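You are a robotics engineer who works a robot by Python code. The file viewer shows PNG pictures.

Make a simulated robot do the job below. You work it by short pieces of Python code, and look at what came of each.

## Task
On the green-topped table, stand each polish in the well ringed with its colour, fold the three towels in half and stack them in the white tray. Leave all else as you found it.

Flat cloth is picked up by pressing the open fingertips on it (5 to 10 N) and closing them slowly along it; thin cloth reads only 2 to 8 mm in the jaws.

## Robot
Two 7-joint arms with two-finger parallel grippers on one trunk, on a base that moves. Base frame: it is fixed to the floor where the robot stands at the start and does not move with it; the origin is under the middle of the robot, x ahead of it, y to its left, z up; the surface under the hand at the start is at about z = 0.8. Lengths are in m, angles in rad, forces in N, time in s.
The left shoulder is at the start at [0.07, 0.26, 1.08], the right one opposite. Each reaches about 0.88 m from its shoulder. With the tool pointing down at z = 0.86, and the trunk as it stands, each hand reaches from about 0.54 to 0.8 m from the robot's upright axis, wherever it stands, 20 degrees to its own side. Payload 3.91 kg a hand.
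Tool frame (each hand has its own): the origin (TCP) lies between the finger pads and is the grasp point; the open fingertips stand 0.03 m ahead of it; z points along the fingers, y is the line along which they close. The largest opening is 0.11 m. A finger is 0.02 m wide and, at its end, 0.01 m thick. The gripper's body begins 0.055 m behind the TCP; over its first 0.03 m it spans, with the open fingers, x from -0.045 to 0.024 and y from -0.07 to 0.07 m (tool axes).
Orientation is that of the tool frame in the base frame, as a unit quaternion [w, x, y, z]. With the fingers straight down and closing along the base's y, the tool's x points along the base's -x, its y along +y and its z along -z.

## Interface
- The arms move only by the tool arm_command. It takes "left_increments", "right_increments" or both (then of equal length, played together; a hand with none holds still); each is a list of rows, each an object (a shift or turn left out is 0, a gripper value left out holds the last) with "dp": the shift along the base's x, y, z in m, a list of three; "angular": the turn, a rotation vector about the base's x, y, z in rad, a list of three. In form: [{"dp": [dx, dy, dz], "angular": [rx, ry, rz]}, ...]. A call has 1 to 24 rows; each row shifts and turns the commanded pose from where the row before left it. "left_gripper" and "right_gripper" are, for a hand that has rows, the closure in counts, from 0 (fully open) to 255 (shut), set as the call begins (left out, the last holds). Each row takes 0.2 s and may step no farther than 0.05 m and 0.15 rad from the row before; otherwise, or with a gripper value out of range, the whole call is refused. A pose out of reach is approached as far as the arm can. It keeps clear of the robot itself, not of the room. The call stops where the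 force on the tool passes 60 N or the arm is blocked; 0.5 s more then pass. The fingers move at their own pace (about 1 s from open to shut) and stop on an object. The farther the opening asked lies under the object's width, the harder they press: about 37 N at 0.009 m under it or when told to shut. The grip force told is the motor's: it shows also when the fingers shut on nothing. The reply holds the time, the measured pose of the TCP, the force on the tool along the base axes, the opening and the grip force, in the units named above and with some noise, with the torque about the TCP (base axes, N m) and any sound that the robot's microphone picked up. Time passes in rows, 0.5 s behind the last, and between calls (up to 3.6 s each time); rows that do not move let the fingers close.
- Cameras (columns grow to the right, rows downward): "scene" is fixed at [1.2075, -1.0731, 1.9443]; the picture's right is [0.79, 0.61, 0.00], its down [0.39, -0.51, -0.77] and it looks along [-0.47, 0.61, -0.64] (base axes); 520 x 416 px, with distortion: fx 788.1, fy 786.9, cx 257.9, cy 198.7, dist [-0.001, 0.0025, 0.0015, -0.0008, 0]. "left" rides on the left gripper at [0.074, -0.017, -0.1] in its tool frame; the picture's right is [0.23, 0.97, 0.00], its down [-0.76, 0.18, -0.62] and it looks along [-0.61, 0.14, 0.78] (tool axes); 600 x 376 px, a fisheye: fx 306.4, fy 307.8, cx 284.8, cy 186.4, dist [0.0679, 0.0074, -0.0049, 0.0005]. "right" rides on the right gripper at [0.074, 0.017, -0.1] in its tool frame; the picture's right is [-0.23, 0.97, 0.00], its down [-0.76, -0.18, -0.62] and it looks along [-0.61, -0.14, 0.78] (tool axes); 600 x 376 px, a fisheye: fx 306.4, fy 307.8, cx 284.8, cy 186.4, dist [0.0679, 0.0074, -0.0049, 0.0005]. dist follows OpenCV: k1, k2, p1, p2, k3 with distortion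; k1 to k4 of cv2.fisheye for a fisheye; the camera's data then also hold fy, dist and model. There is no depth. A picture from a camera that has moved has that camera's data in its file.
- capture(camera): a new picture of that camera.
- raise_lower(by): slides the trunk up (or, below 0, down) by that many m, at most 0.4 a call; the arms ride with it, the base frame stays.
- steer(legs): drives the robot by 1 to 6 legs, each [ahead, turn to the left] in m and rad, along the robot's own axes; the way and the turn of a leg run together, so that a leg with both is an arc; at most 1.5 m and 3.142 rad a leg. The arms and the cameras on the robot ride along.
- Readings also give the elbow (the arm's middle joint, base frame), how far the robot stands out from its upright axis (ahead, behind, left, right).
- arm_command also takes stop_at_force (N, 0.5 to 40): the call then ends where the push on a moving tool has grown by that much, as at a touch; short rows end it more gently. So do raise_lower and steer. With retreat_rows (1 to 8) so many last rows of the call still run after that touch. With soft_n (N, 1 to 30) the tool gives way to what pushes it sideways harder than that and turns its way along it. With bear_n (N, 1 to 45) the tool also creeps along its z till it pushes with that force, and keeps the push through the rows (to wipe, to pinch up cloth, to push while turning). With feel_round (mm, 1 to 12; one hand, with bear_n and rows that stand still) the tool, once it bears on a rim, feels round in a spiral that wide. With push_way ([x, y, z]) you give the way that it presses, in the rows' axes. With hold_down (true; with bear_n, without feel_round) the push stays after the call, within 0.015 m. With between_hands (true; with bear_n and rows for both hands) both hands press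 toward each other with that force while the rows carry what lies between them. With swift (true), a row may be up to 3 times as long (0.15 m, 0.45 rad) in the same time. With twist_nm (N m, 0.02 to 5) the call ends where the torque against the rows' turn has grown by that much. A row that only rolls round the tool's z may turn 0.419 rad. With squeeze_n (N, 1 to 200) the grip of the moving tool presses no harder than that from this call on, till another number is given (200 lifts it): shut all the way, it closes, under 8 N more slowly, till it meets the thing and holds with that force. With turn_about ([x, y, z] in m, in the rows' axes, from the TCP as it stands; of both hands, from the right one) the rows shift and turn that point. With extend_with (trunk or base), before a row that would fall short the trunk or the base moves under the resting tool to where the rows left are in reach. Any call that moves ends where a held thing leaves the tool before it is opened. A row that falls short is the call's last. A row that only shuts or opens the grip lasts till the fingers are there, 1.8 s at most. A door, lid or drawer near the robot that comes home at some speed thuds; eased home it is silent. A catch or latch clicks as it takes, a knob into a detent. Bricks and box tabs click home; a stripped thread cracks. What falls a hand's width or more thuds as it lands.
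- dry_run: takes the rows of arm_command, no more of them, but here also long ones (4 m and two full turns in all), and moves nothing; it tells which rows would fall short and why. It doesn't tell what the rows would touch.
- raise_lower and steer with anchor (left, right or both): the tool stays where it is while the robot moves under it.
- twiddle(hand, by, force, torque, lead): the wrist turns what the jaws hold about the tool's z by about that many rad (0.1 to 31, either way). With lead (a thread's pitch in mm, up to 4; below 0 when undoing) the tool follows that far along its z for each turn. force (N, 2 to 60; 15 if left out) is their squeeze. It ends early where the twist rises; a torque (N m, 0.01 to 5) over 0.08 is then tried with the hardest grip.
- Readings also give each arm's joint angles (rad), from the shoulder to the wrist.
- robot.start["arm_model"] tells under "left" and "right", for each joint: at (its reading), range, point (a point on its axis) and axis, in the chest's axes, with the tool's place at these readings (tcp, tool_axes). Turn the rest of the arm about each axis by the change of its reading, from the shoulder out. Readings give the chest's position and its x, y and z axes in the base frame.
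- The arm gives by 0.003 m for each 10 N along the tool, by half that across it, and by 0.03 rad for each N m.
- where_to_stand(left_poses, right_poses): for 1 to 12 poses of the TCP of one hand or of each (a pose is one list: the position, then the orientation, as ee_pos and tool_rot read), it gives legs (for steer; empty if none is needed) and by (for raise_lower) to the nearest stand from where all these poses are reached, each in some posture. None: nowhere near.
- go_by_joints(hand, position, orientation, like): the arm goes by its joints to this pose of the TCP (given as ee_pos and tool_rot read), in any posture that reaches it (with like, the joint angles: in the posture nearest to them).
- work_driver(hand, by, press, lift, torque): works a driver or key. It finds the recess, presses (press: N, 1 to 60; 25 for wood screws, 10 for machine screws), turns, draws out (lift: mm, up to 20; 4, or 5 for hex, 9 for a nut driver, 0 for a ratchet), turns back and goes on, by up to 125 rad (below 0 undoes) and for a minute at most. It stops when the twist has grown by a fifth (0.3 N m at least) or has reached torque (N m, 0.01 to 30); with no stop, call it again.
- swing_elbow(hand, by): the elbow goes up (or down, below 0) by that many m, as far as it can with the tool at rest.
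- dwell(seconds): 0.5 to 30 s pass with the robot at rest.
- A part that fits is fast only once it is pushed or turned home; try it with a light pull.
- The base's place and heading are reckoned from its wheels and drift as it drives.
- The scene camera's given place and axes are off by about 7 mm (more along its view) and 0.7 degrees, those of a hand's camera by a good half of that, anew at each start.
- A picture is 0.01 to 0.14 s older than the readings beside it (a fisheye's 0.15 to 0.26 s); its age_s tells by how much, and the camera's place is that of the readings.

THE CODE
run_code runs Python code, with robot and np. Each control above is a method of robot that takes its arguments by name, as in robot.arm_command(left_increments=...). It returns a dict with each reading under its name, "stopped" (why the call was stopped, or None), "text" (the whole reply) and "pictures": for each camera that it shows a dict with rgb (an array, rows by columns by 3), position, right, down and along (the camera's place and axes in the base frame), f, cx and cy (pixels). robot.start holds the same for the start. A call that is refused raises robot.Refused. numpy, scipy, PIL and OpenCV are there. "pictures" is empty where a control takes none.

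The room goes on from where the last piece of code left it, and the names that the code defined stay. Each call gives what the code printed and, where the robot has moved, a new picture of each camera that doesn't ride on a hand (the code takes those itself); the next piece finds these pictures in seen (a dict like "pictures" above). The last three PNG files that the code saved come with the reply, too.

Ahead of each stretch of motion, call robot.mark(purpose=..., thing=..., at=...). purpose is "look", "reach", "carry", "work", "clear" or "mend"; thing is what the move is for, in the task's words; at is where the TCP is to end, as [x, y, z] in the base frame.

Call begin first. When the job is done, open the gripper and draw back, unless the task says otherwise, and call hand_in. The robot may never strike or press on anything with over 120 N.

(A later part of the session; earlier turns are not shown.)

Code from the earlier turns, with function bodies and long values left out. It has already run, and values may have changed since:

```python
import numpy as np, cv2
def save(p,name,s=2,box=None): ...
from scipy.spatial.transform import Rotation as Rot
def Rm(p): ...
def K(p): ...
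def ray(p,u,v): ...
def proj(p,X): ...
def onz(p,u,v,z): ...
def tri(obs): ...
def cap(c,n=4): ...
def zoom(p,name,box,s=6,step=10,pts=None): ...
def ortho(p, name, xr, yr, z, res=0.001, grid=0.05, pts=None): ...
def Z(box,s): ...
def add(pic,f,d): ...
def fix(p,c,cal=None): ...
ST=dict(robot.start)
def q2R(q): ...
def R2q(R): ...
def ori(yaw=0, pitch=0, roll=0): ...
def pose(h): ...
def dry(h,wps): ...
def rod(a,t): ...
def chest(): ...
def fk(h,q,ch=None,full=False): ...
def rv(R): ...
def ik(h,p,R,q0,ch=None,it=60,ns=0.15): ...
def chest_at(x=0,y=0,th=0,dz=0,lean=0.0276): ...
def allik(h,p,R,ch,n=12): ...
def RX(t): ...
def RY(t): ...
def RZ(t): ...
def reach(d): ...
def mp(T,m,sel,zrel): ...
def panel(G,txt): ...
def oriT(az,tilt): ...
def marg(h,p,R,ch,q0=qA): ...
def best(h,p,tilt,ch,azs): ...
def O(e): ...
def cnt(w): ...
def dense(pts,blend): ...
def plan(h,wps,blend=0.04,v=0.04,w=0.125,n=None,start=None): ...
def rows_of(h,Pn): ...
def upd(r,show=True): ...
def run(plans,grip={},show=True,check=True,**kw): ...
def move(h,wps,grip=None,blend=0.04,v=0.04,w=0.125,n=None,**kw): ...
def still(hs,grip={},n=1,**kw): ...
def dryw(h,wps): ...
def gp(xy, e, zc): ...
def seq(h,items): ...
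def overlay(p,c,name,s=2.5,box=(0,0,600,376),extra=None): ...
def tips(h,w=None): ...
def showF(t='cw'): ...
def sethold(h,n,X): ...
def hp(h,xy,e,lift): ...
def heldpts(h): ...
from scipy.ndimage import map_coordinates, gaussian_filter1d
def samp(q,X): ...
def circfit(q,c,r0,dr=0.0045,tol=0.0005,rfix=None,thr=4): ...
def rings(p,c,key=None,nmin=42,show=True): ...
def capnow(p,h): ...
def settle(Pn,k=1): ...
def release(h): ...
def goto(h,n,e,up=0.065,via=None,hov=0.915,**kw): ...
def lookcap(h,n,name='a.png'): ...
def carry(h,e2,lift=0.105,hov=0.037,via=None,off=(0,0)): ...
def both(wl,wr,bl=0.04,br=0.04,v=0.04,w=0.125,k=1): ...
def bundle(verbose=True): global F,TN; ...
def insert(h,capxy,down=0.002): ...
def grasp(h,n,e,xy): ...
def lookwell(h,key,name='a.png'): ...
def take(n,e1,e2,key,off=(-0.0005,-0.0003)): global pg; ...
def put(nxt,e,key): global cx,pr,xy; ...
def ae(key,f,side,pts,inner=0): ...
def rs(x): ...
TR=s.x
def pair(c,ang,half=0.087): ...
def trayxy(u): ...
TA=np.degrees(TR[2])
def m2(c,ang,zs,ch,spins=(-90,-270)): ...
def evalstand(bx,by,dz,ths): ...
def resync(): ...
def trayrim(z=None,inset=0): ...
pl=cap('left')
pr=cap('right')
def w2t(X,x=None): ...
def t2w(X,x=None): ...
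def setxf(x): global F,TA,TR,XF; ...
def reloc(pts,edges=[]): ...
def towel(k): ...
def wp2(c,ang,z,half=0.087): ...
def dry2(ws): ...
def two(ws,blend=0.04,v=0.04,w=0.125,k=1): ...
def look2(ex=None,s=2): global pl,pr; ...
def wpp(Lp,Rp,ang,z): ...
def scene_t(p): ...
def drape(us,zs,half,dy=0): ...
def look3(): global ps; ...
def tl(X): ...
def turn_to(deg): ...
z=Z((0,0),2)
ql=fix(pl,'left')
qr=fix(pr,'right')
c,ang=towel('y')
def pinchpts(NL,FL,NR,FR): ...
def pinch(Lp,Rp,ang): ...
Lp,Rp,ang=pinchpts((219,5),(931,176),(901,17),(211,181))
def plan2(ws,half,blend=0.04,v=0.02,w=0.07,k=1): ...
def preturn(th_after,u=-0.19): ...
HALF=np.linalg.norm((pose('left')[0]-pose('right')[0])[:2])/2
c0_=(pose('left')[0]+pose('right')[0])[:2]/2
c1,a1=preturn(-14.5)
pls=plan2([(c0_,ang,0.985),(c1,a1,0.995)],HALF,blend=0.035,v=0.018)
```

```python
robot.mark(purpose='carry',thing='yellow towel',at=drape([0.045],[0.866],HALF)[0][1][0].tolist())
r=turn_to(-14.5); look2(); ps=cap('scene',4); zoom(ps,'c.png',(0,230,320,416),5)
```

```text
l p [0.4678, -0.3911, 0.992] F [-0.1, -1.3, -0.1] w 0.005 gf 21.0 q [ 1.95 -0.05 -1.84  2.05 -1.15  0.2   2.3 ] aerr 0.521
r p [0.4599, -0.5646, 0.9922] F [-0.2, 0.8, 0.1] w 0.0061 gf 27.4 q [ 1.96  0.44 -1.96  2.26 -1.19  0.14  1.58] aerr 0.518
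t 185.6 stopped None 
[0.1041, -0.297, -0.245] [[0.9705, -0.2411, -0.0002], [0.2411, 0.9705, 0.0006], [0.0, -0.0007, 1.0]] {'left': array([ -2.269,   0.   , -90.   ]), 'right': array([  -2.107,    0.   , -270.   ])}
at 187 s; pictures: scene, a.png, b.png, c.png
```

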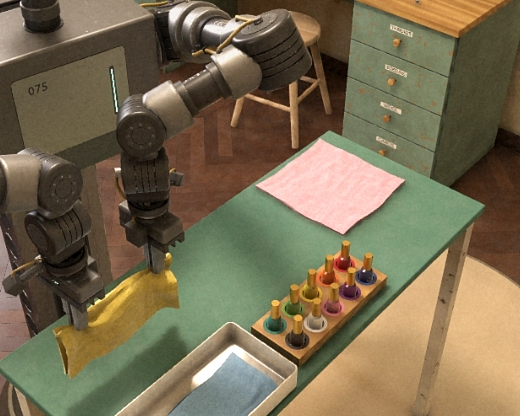

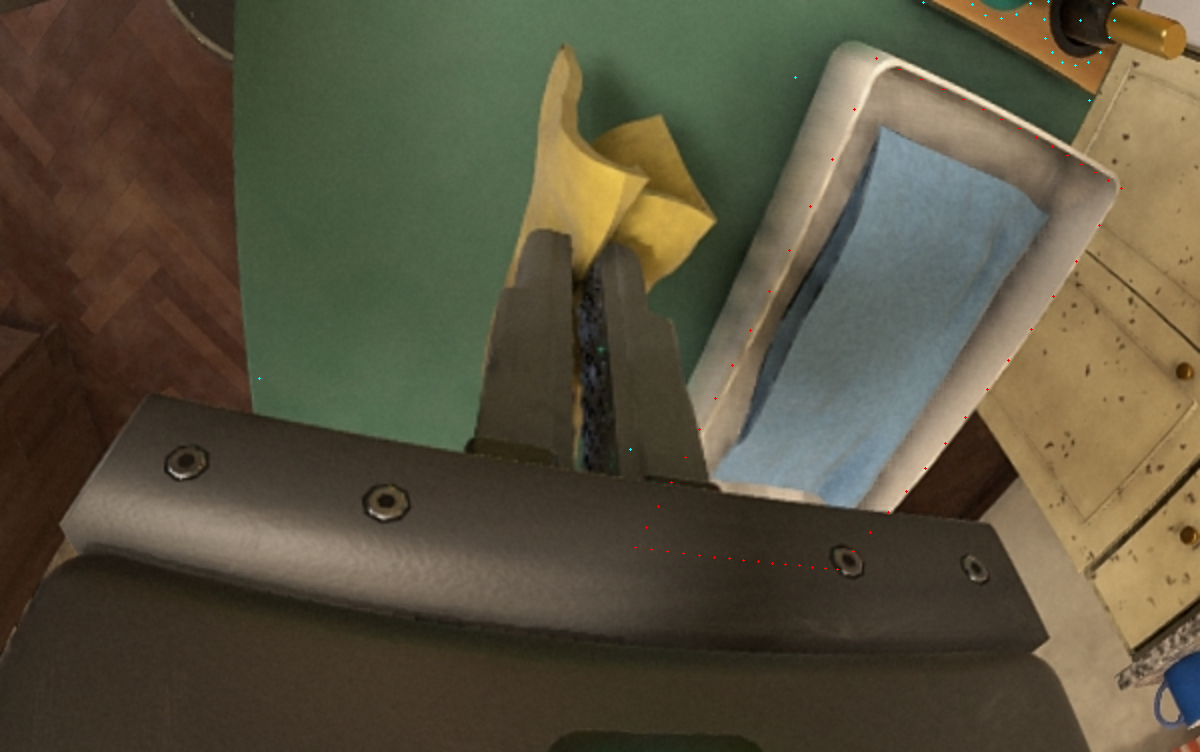

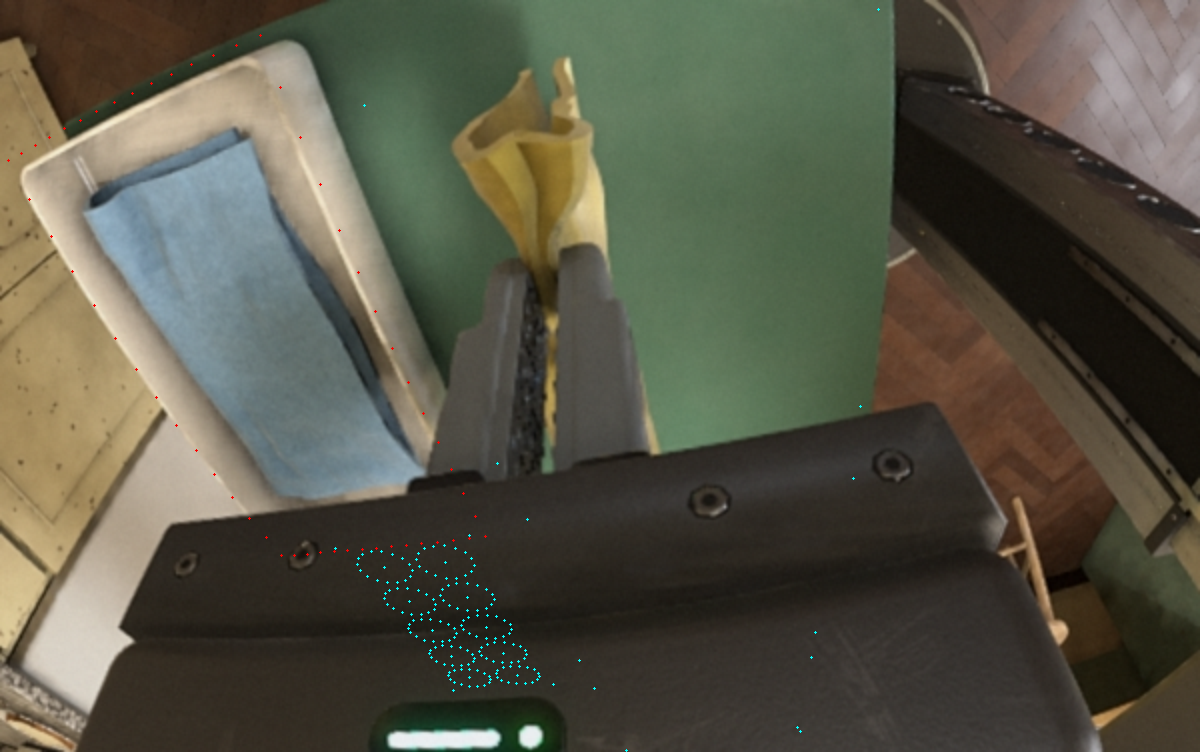

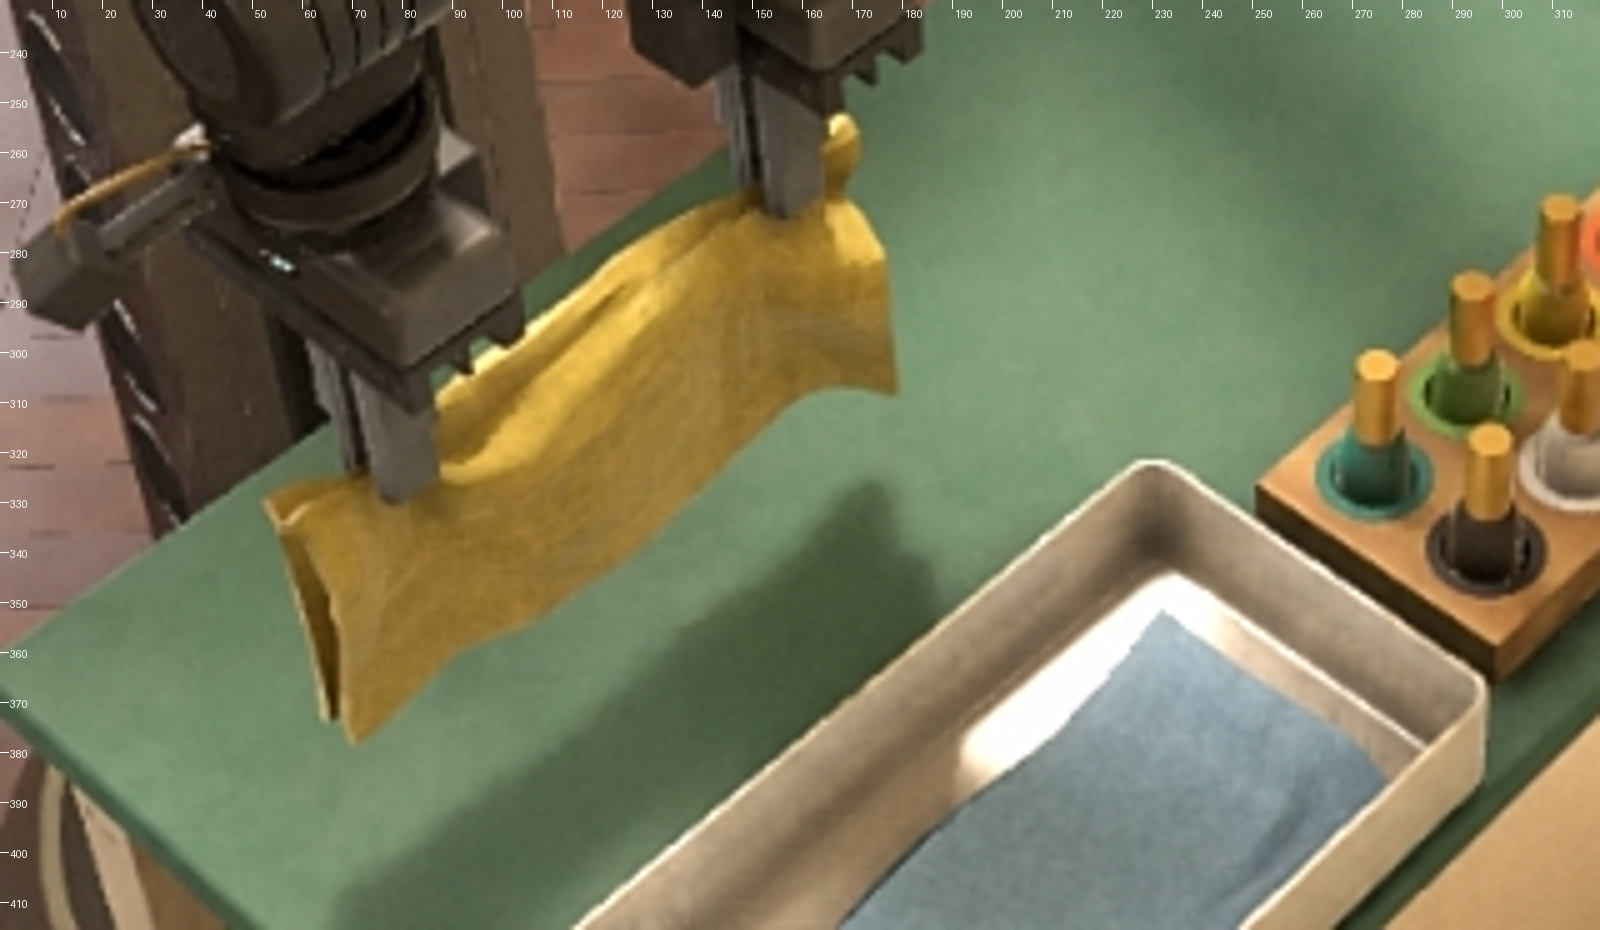

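```python
z=Z((0,0),2); ql=fix(pl,'left'); qr=fix(pr,'right')
reloc([],[(ql,s,z(*v)) for s,v in [('N',(855,110)),('N',(813,200)),('N',(768,300)),('L',(960,86)),('L',(1060,141)),('F',(1098,220)),('F',(1030,330)),('F',(945,440))]]+[(qr,s,z(*v)) for s,v in [('F',(50,238)),('F',(135,372)),('F',(232,497)),('R',(90,135)),('R',(190,81)),('N',(279,95)),('N',(322,195)),('N',(374,320))]])
overlay(pl,'left','a.png',s=3,box=(300,0,600,280),extra=trayrim()); overlay(pr,'right','b.png',s=3,box=(0,0,300,280),extra=trayrim())
qs=scene_t(ps); zs=Z((0,230),5)
for a,b in [((qs,*zs(898,395)),(ql,*z(661,116))),((qs,*zs(353,745)),(qr,*z(527,70))),((qs,*zs(328,720)),(qr,*z(566,58)))]:
    X,e=tri([a,b]); print(tl(X),np.round(e,4))
print(tl(pose('left')[0]),tl(pose('right')[0]))
print(dry2(drape([-0.12,-0.075,-0.015,0.025,0.046],[0.958,0.956,0.928,0.893,0.866],HALF,0.003)))
```

```text
XF mm [ 6.2 10.2  6.9 -2.1] res [-0.6  0.4 -0.4 -1.  -1.9 -1.9  0.2 -3.   0.3  2.4  1.1 -2.3 -0.5  0.5  0.8 -1.6 -1.1]
[-161.  108.  860.] [0.001 0.001]
[-187. -121.  858.] [0. 0.]
[-202. -121.  857.] [0.001 0.001]
[-191.   88.  992.] [-190.  -86.  992.]
every row is in reach
at 187 s; pictures: scene, a.png, b.png
```

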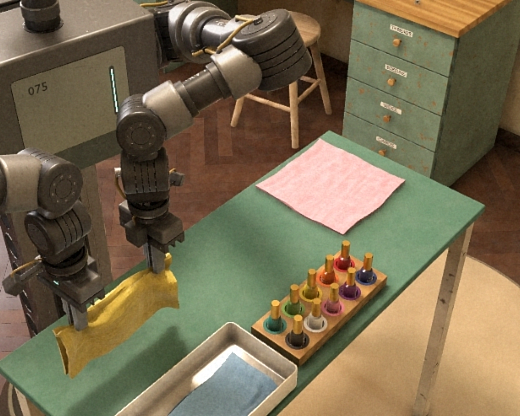

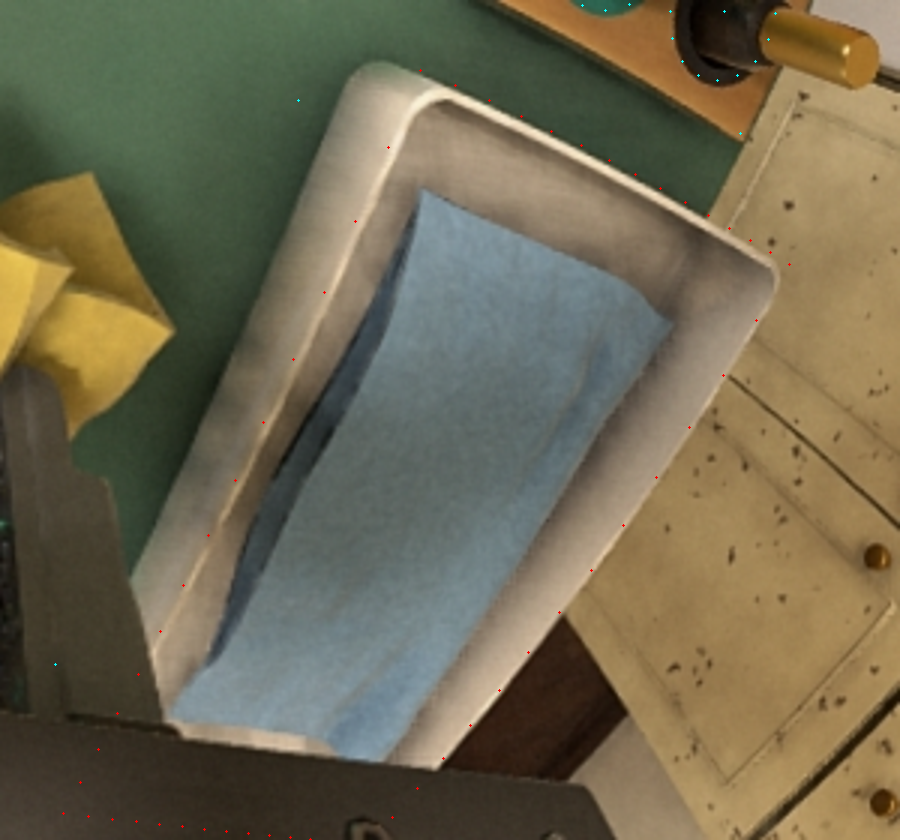

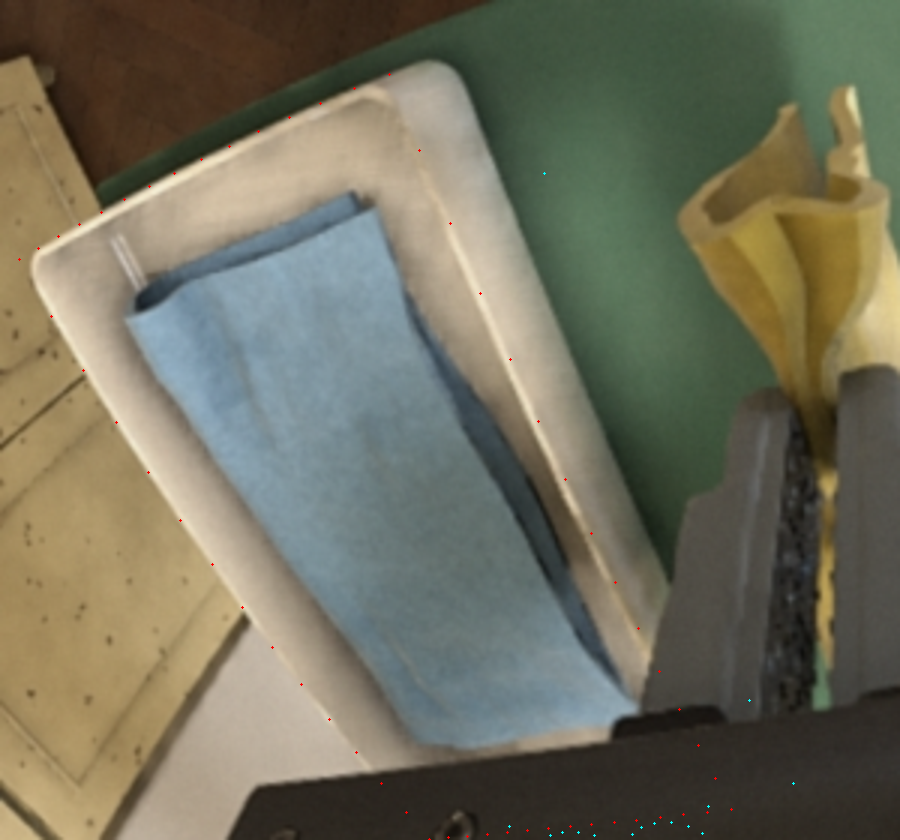

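```python
ws=[(trayxy(u)+np.array([-np.sin(TR[2]),np.cos(TR[2])])*0.002,TA,z_) for u,z_ in [(-0.145,0.952),(-0.075,0.95),(-0.015,0.924),(0.028,0.893),(0.049,0.868)]]
pls=plan2(ws,HALF,blend=0.03,v=0.0145,k=2); print(len(pls['left']))
r=run(pls); look3()
```

```text
23
l p [0.7074, -0.4029, 0.8673] F [-0.3, -0.5, 0.2] w 0.005 gf 21.3 q [ 1.66 -0.11 -2.22  1.03 -1.01  0.39  1.42] aerr 0.005
r p [0.6992, -0.5745, 0.8676] F [-0.6, 0.0, 0.7] w 0.0061 gf 27.9 q [ 1.63  0.02 -2.2   0.95 -1.07  0.4   0.82] aerr 0.003
t 191.3 stopped None {'left_mean force': [-0.04, -0.39, 0.09], 'right_mean force': [-0.34, -0.04, 0.59], "left joints allow a turn about the tool's z of": [4.712, -1.92], "right joints allow a turn about the tool's z of": [2.443, -4.014]}
at 191 s; pictures: scene, a.png, b.png, c.png
```

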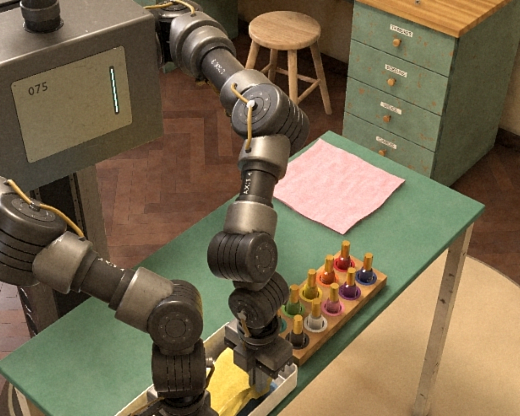

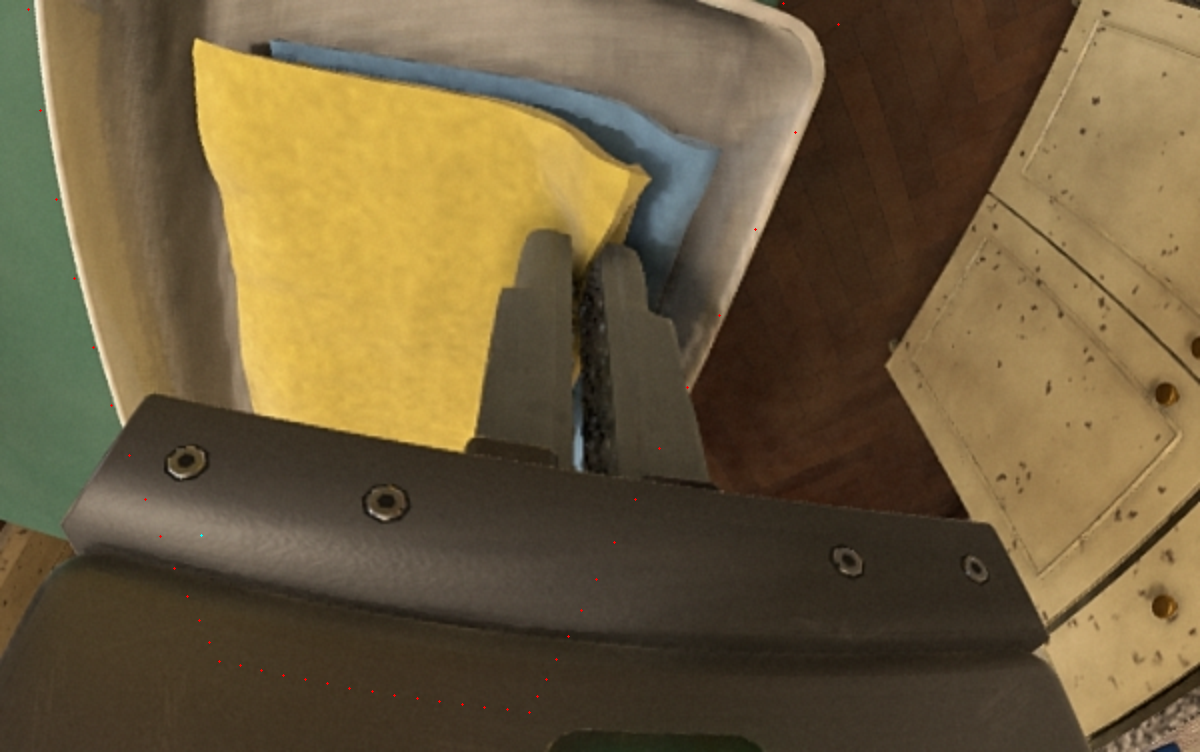

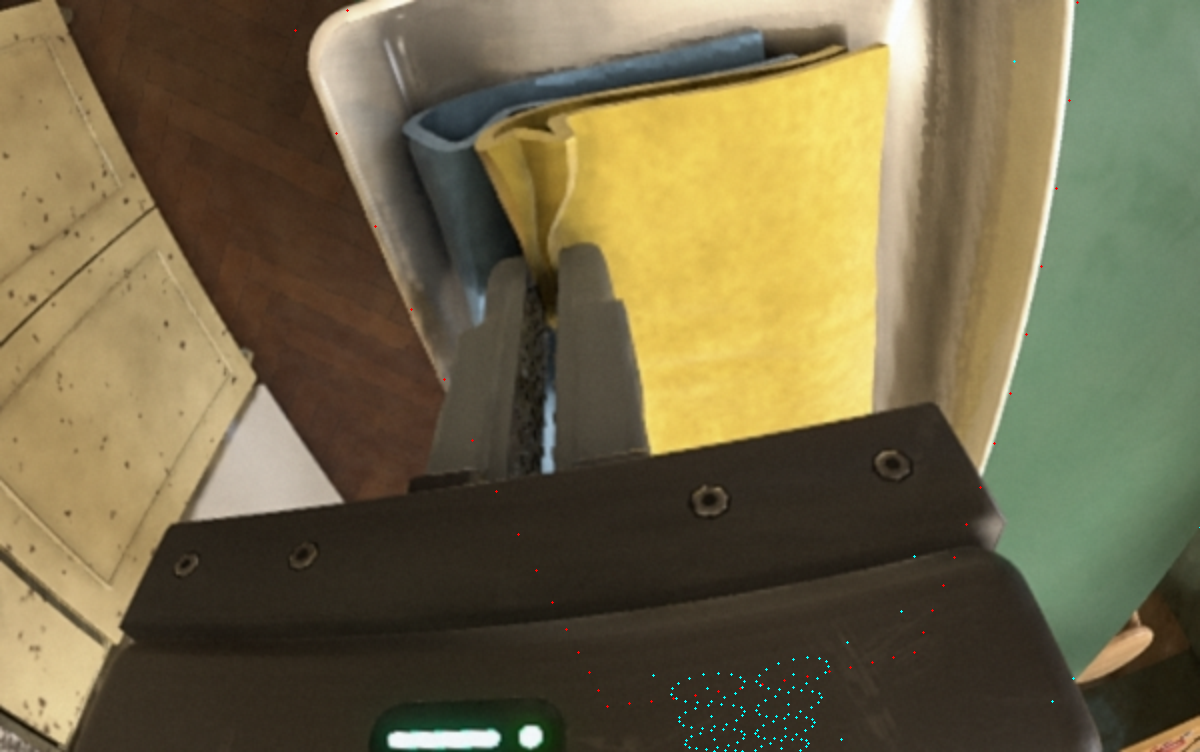

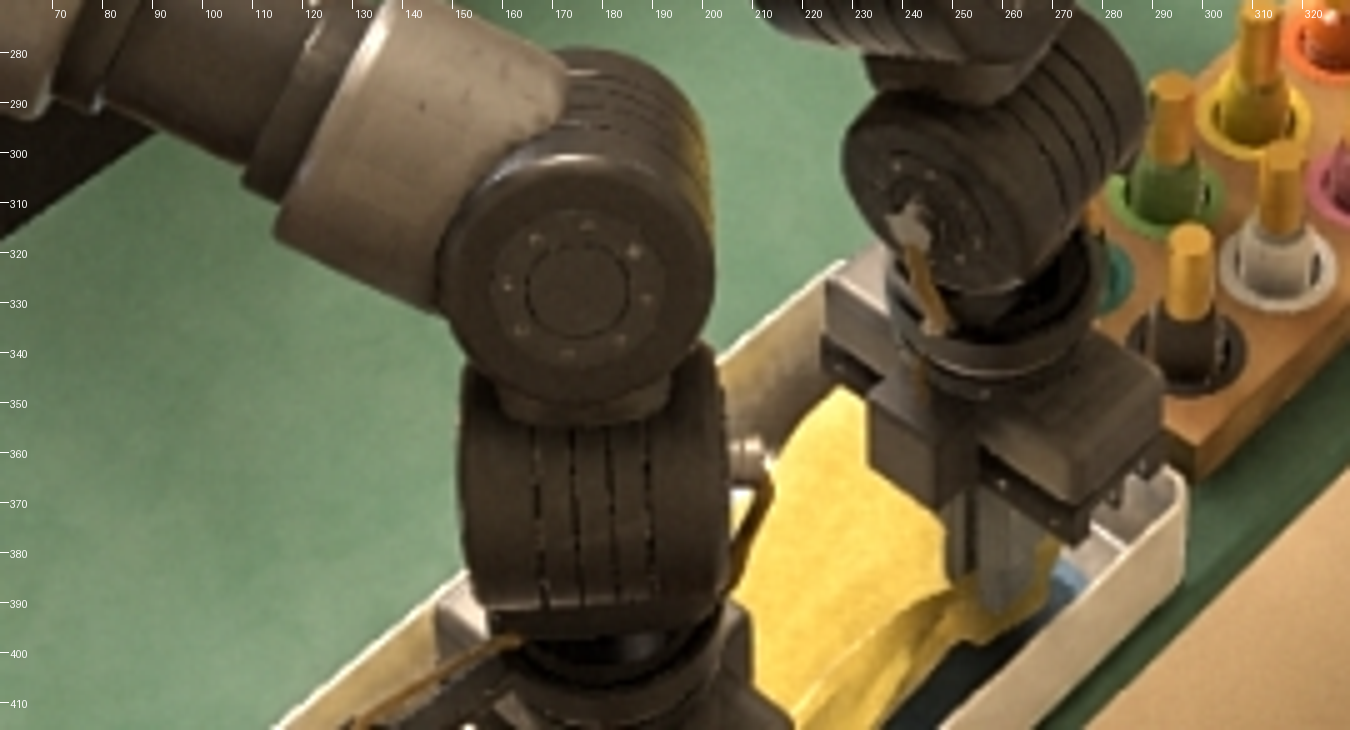

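```python
pl=cap('left',8); ps=cap('scene',10)
def enh(p,name,box,s,g=1.0):
    a=p['rgb'][box[1]:box[3],box[0]:box[2]].astype(float); q=dict(p); b=p['rgb'].astype(float); lo_,hi_=np.percentile(a,1),np.percentile(a,99.5)
    q['rgb']=(np.clip((b-lo_)/(hi_-lo_),0,1)**g*255).astype(np.uint8); zoom(q,name,box,s)
enh(pl,'a.png',(70,0,370,215),5); enh(ps,'b.png',(185,320,295,416),10,1.5)
z=Z((0,0),2); ql=fix(pl,'left'); qr=fix(pr,'right'); qs=scene_t(ps)
X,e=tri([(ql,*z(195,40)),(qs,*Z((60,270),5)(840,386))]); print(tl(X),e)
print([tl(onz(qr,*z(*v),0.82)) for v in [(888,45),(838,46)]],[tl(onz(ql,*z(*v),0.82)) for v in [(195,40),(205,160),(222,200),(240,330)]],tl(onz(ql,*z(271,41),0.812)))
```

```text
[-55. 126. 821.] [9.381440129884444e-05, 9.381440129901593e-05]
[array([ -47., -124.,  820.]), array([ -33., -125.,  820.])] [array([-55., 125., 820.]), array([-54.,  93., 820.]), array([-49.,  82., 820.]), array([-48.,  38., 820.])] [-38. 125. 812.]
at 191 s; pictures: a.png, b.png
```

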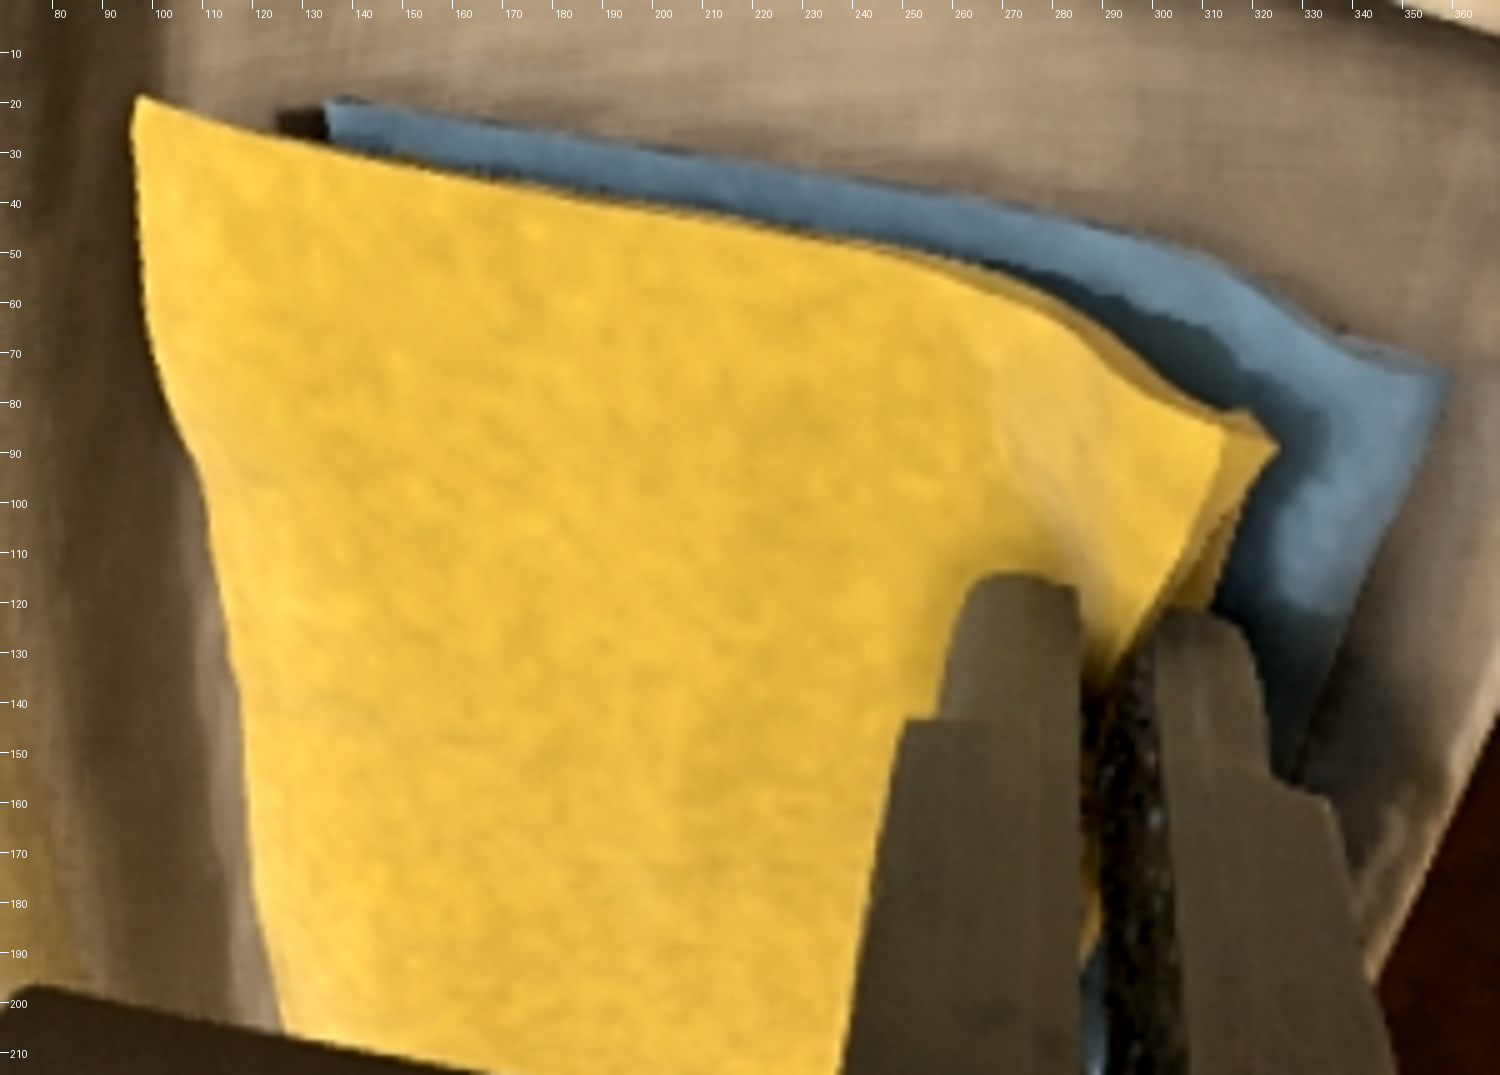

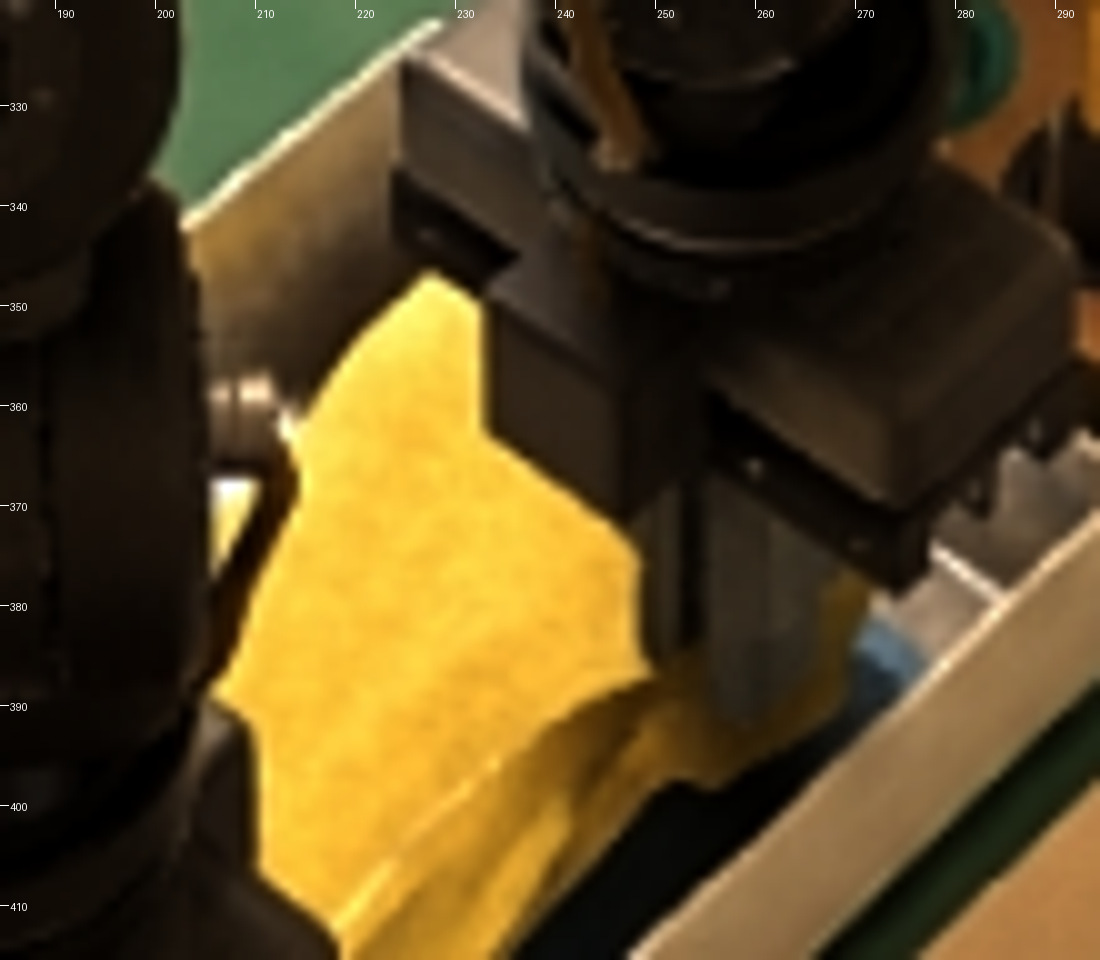

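```python
PY=(pl,pr)
robot.mark(purpose='clear',thing='yellow towel',at=drape([0.0],[0.99],HALF,0.002)[0][1][0].tolist())
w=drape([0.045],[0.868],HALF,0.002)[0]
r=run({h:np.array([np.r_[w[i][0],w[i][1]]]*3) for i,h in enumerate(['left','right'])},{'left':0.03,'right':0.03})
r=run(two(drape([0.045,-0.06],[0.94,0.98],HALF,0.002),blend=0.04,v=0.028,k=1))
look3()
```

```text
l p [0.7044, -0.402, 0.8685] F [0.2, 0.1, 0.1] w 0.03 gf 0.1 q [ 1.66 -0.11 -2.22  1.04 -1.02  0.39  1.43] aerr 0.006
r p [0.6948, -0.5752, 0.8688] F [-0.3, -0.2, 0.2] w 0.0301 gf 0.1 q [ 1.64  0.04 -2.19  0.99 -1.08  0.38  0.83] aerr 0.003
t 192.2 stopped None {'left_mean force': [0.19, 0.0, 0.23], 'right_mean force': [-0.33, -0.35, 0.29], "left joints allow a turn about the tool's z of": [4.712, -1.92], "right joints allow a turn about the tool's z of": [2.443, -4.014]}
l p [0.5979, -0.3965, 0.9803] F [0.1, 0.0, 0.4] w 0.03 gf 0.1 q [ 1.88  0.03 -1.95  1.64 -1.18  0.28  1.81] aerr 0.007
r p [0.589, -0.5695, 0.9802] F [-0.3, -0.3, 0.0] w 0.0301 gf 0.0 q [ 1.89  0.31 -2.    1.71 -1.2   0.25  1.2 ] aerr 0.011
t 194.2 stopped None {"left joints allow a turn about the tool's z of": [5.061, -1.222], "right joints allow a turn about the tool's z of": [1.745, -4.363]}
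at 194 s; pictures: scene, a.png, b.png, c.png
```

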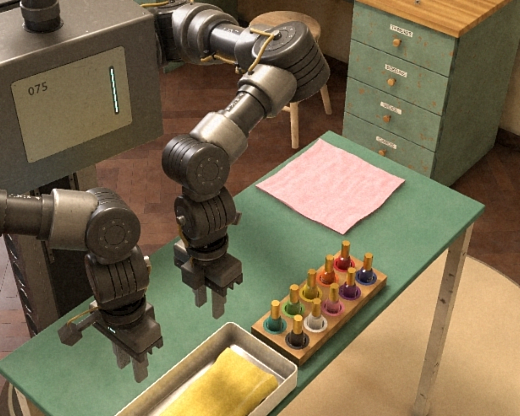

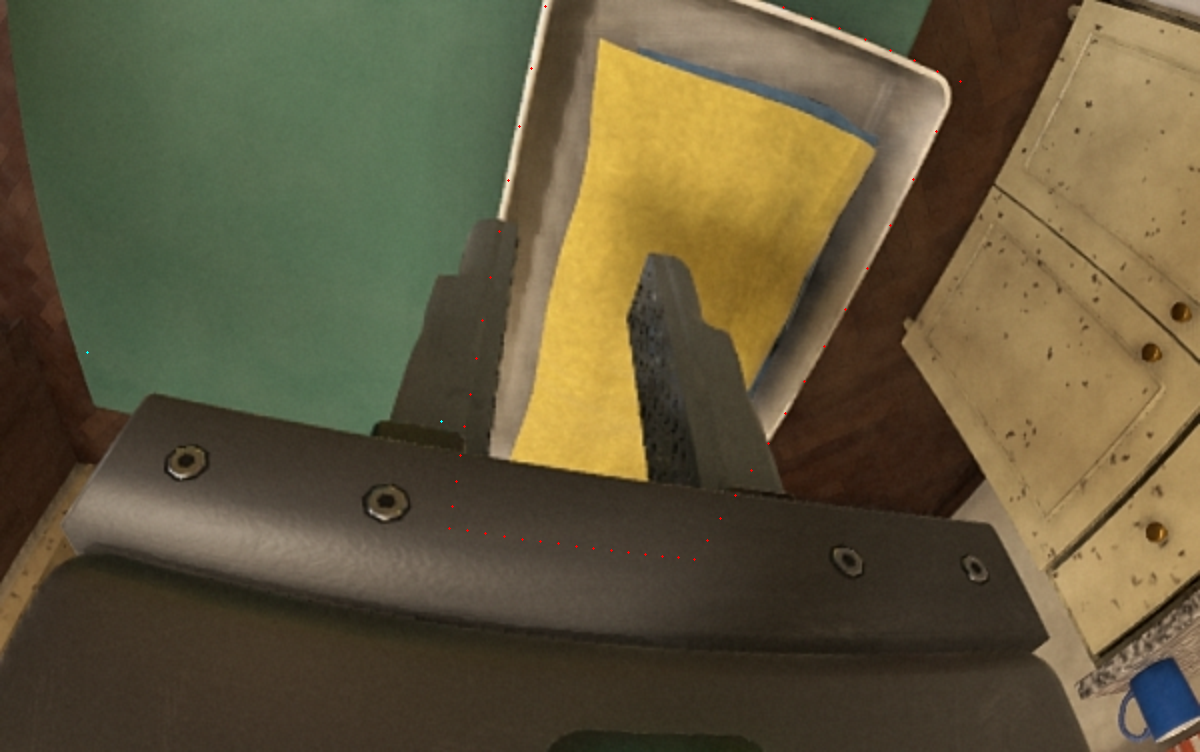

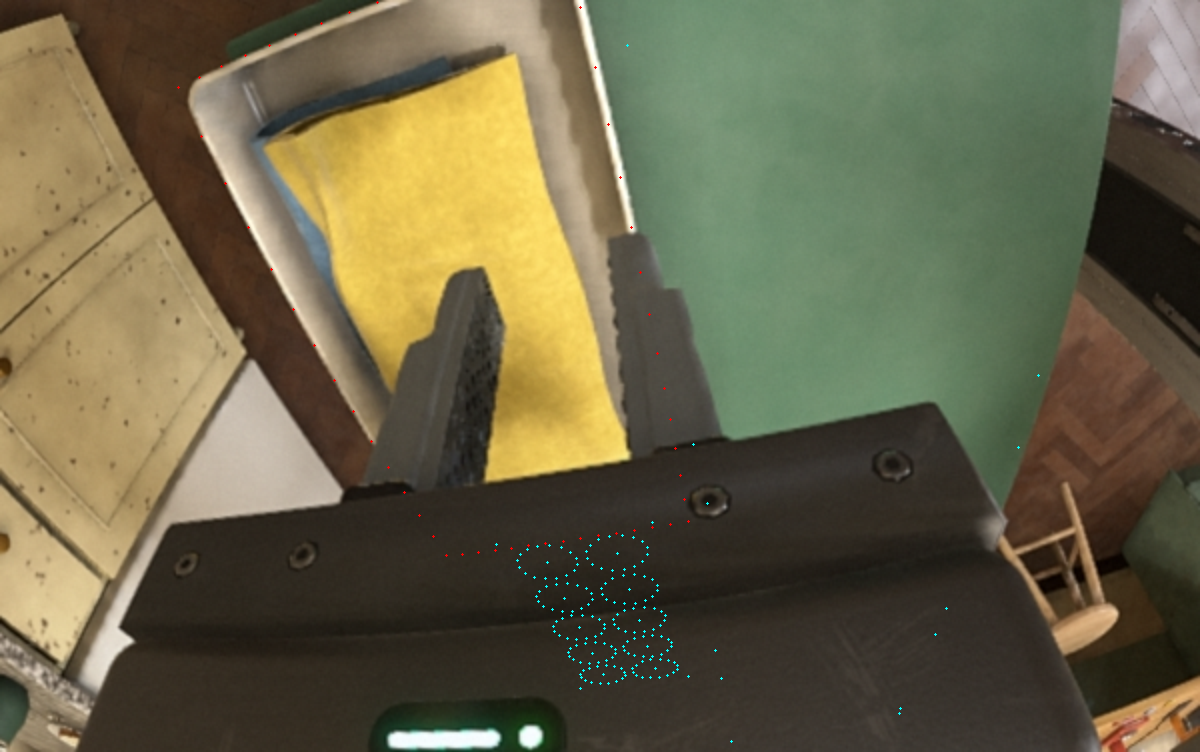

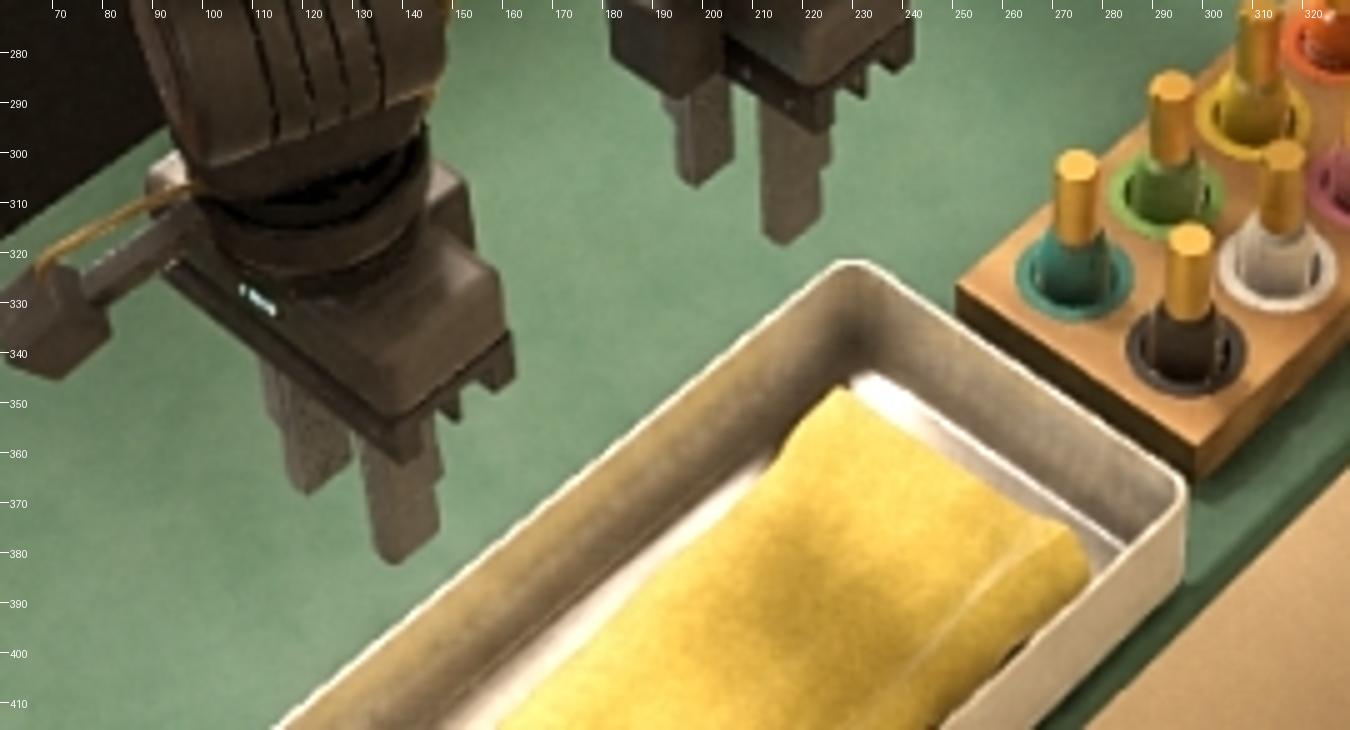

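```python
def T3(u,v,z_): return Rot.from_euler('z',TR[2]).apply(np.c_[u,v,0*np.array(u)])+np.c_[0*np.array(u)+TR[0],0*np.array(u)+TR[1],z_]
def edge_u(q,v,z_,u0=-0.078,u1=-0.02):
    us=np.arange(u0,u1,0.0002); c,ok=samp(q,T3(us,0*us+v,0*us+z_)); y=(c[:,0]-c[:,2])/(c[:,0]+1)
    g=gaussian_filter1d(y,3,order=1); return us[g.argmax()]
pl=cap('left',6); qa=fix(PY[0],'left'); qb=fix(pl,'left'); qs=scene_t(ps)
for v in np.arange(0.12,0.02,-0.008):
    zz=np.arange(0.805,0.85,0.001); ua=np.array([edge_u(qa,v,z_) for z_ in zz]); ub=np.array([edge_u(qb,v,z_) for z_ in zz]); us_=np.array([edge_u(qs,v,z_) for z_ in zz])
    i=np.abs(ua-ub).argmin(); j=np.abs(us_-ub).argmin(); print(round(v,3),'u',round(ub[i]*1000,1),'z',round(zz[i],3),'z by scene',round(zz[j],3))
enh(pl,'a.png',(250,0,480,200),6)
```

```text
0.12 u -58.6 z 0.818 z by scene 0.82
0.112 u -57.4 z 0.819 z by scene 0.821
0.104 u -56.6 z 0.82 z by scene 0.822
0.096 u -55.2 z 0.82 z by scene 0.822
0.088 u -53.8 z 0.818 z by scene 0.817
0.08 u -52.2 z 0.816 z by scene 0.811
0.072 u -51.4 z 0.816 z by scene 0.813
0.064 u -51.2 z 0.815 z by scene 0.813
0.056 u -50.8 z 0.815 z by scene 0.812
0.048 u -51.2 z 0.813 z by scene 0.812
0.04 u -51.6 z 0.813 z by scene 0.813
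0.032 u -52.4 z 0.813 z by scene 0.812
0.024 u -52.0 z 0.809 z by scene 0.809
at 194 s; pictures: a.png
```

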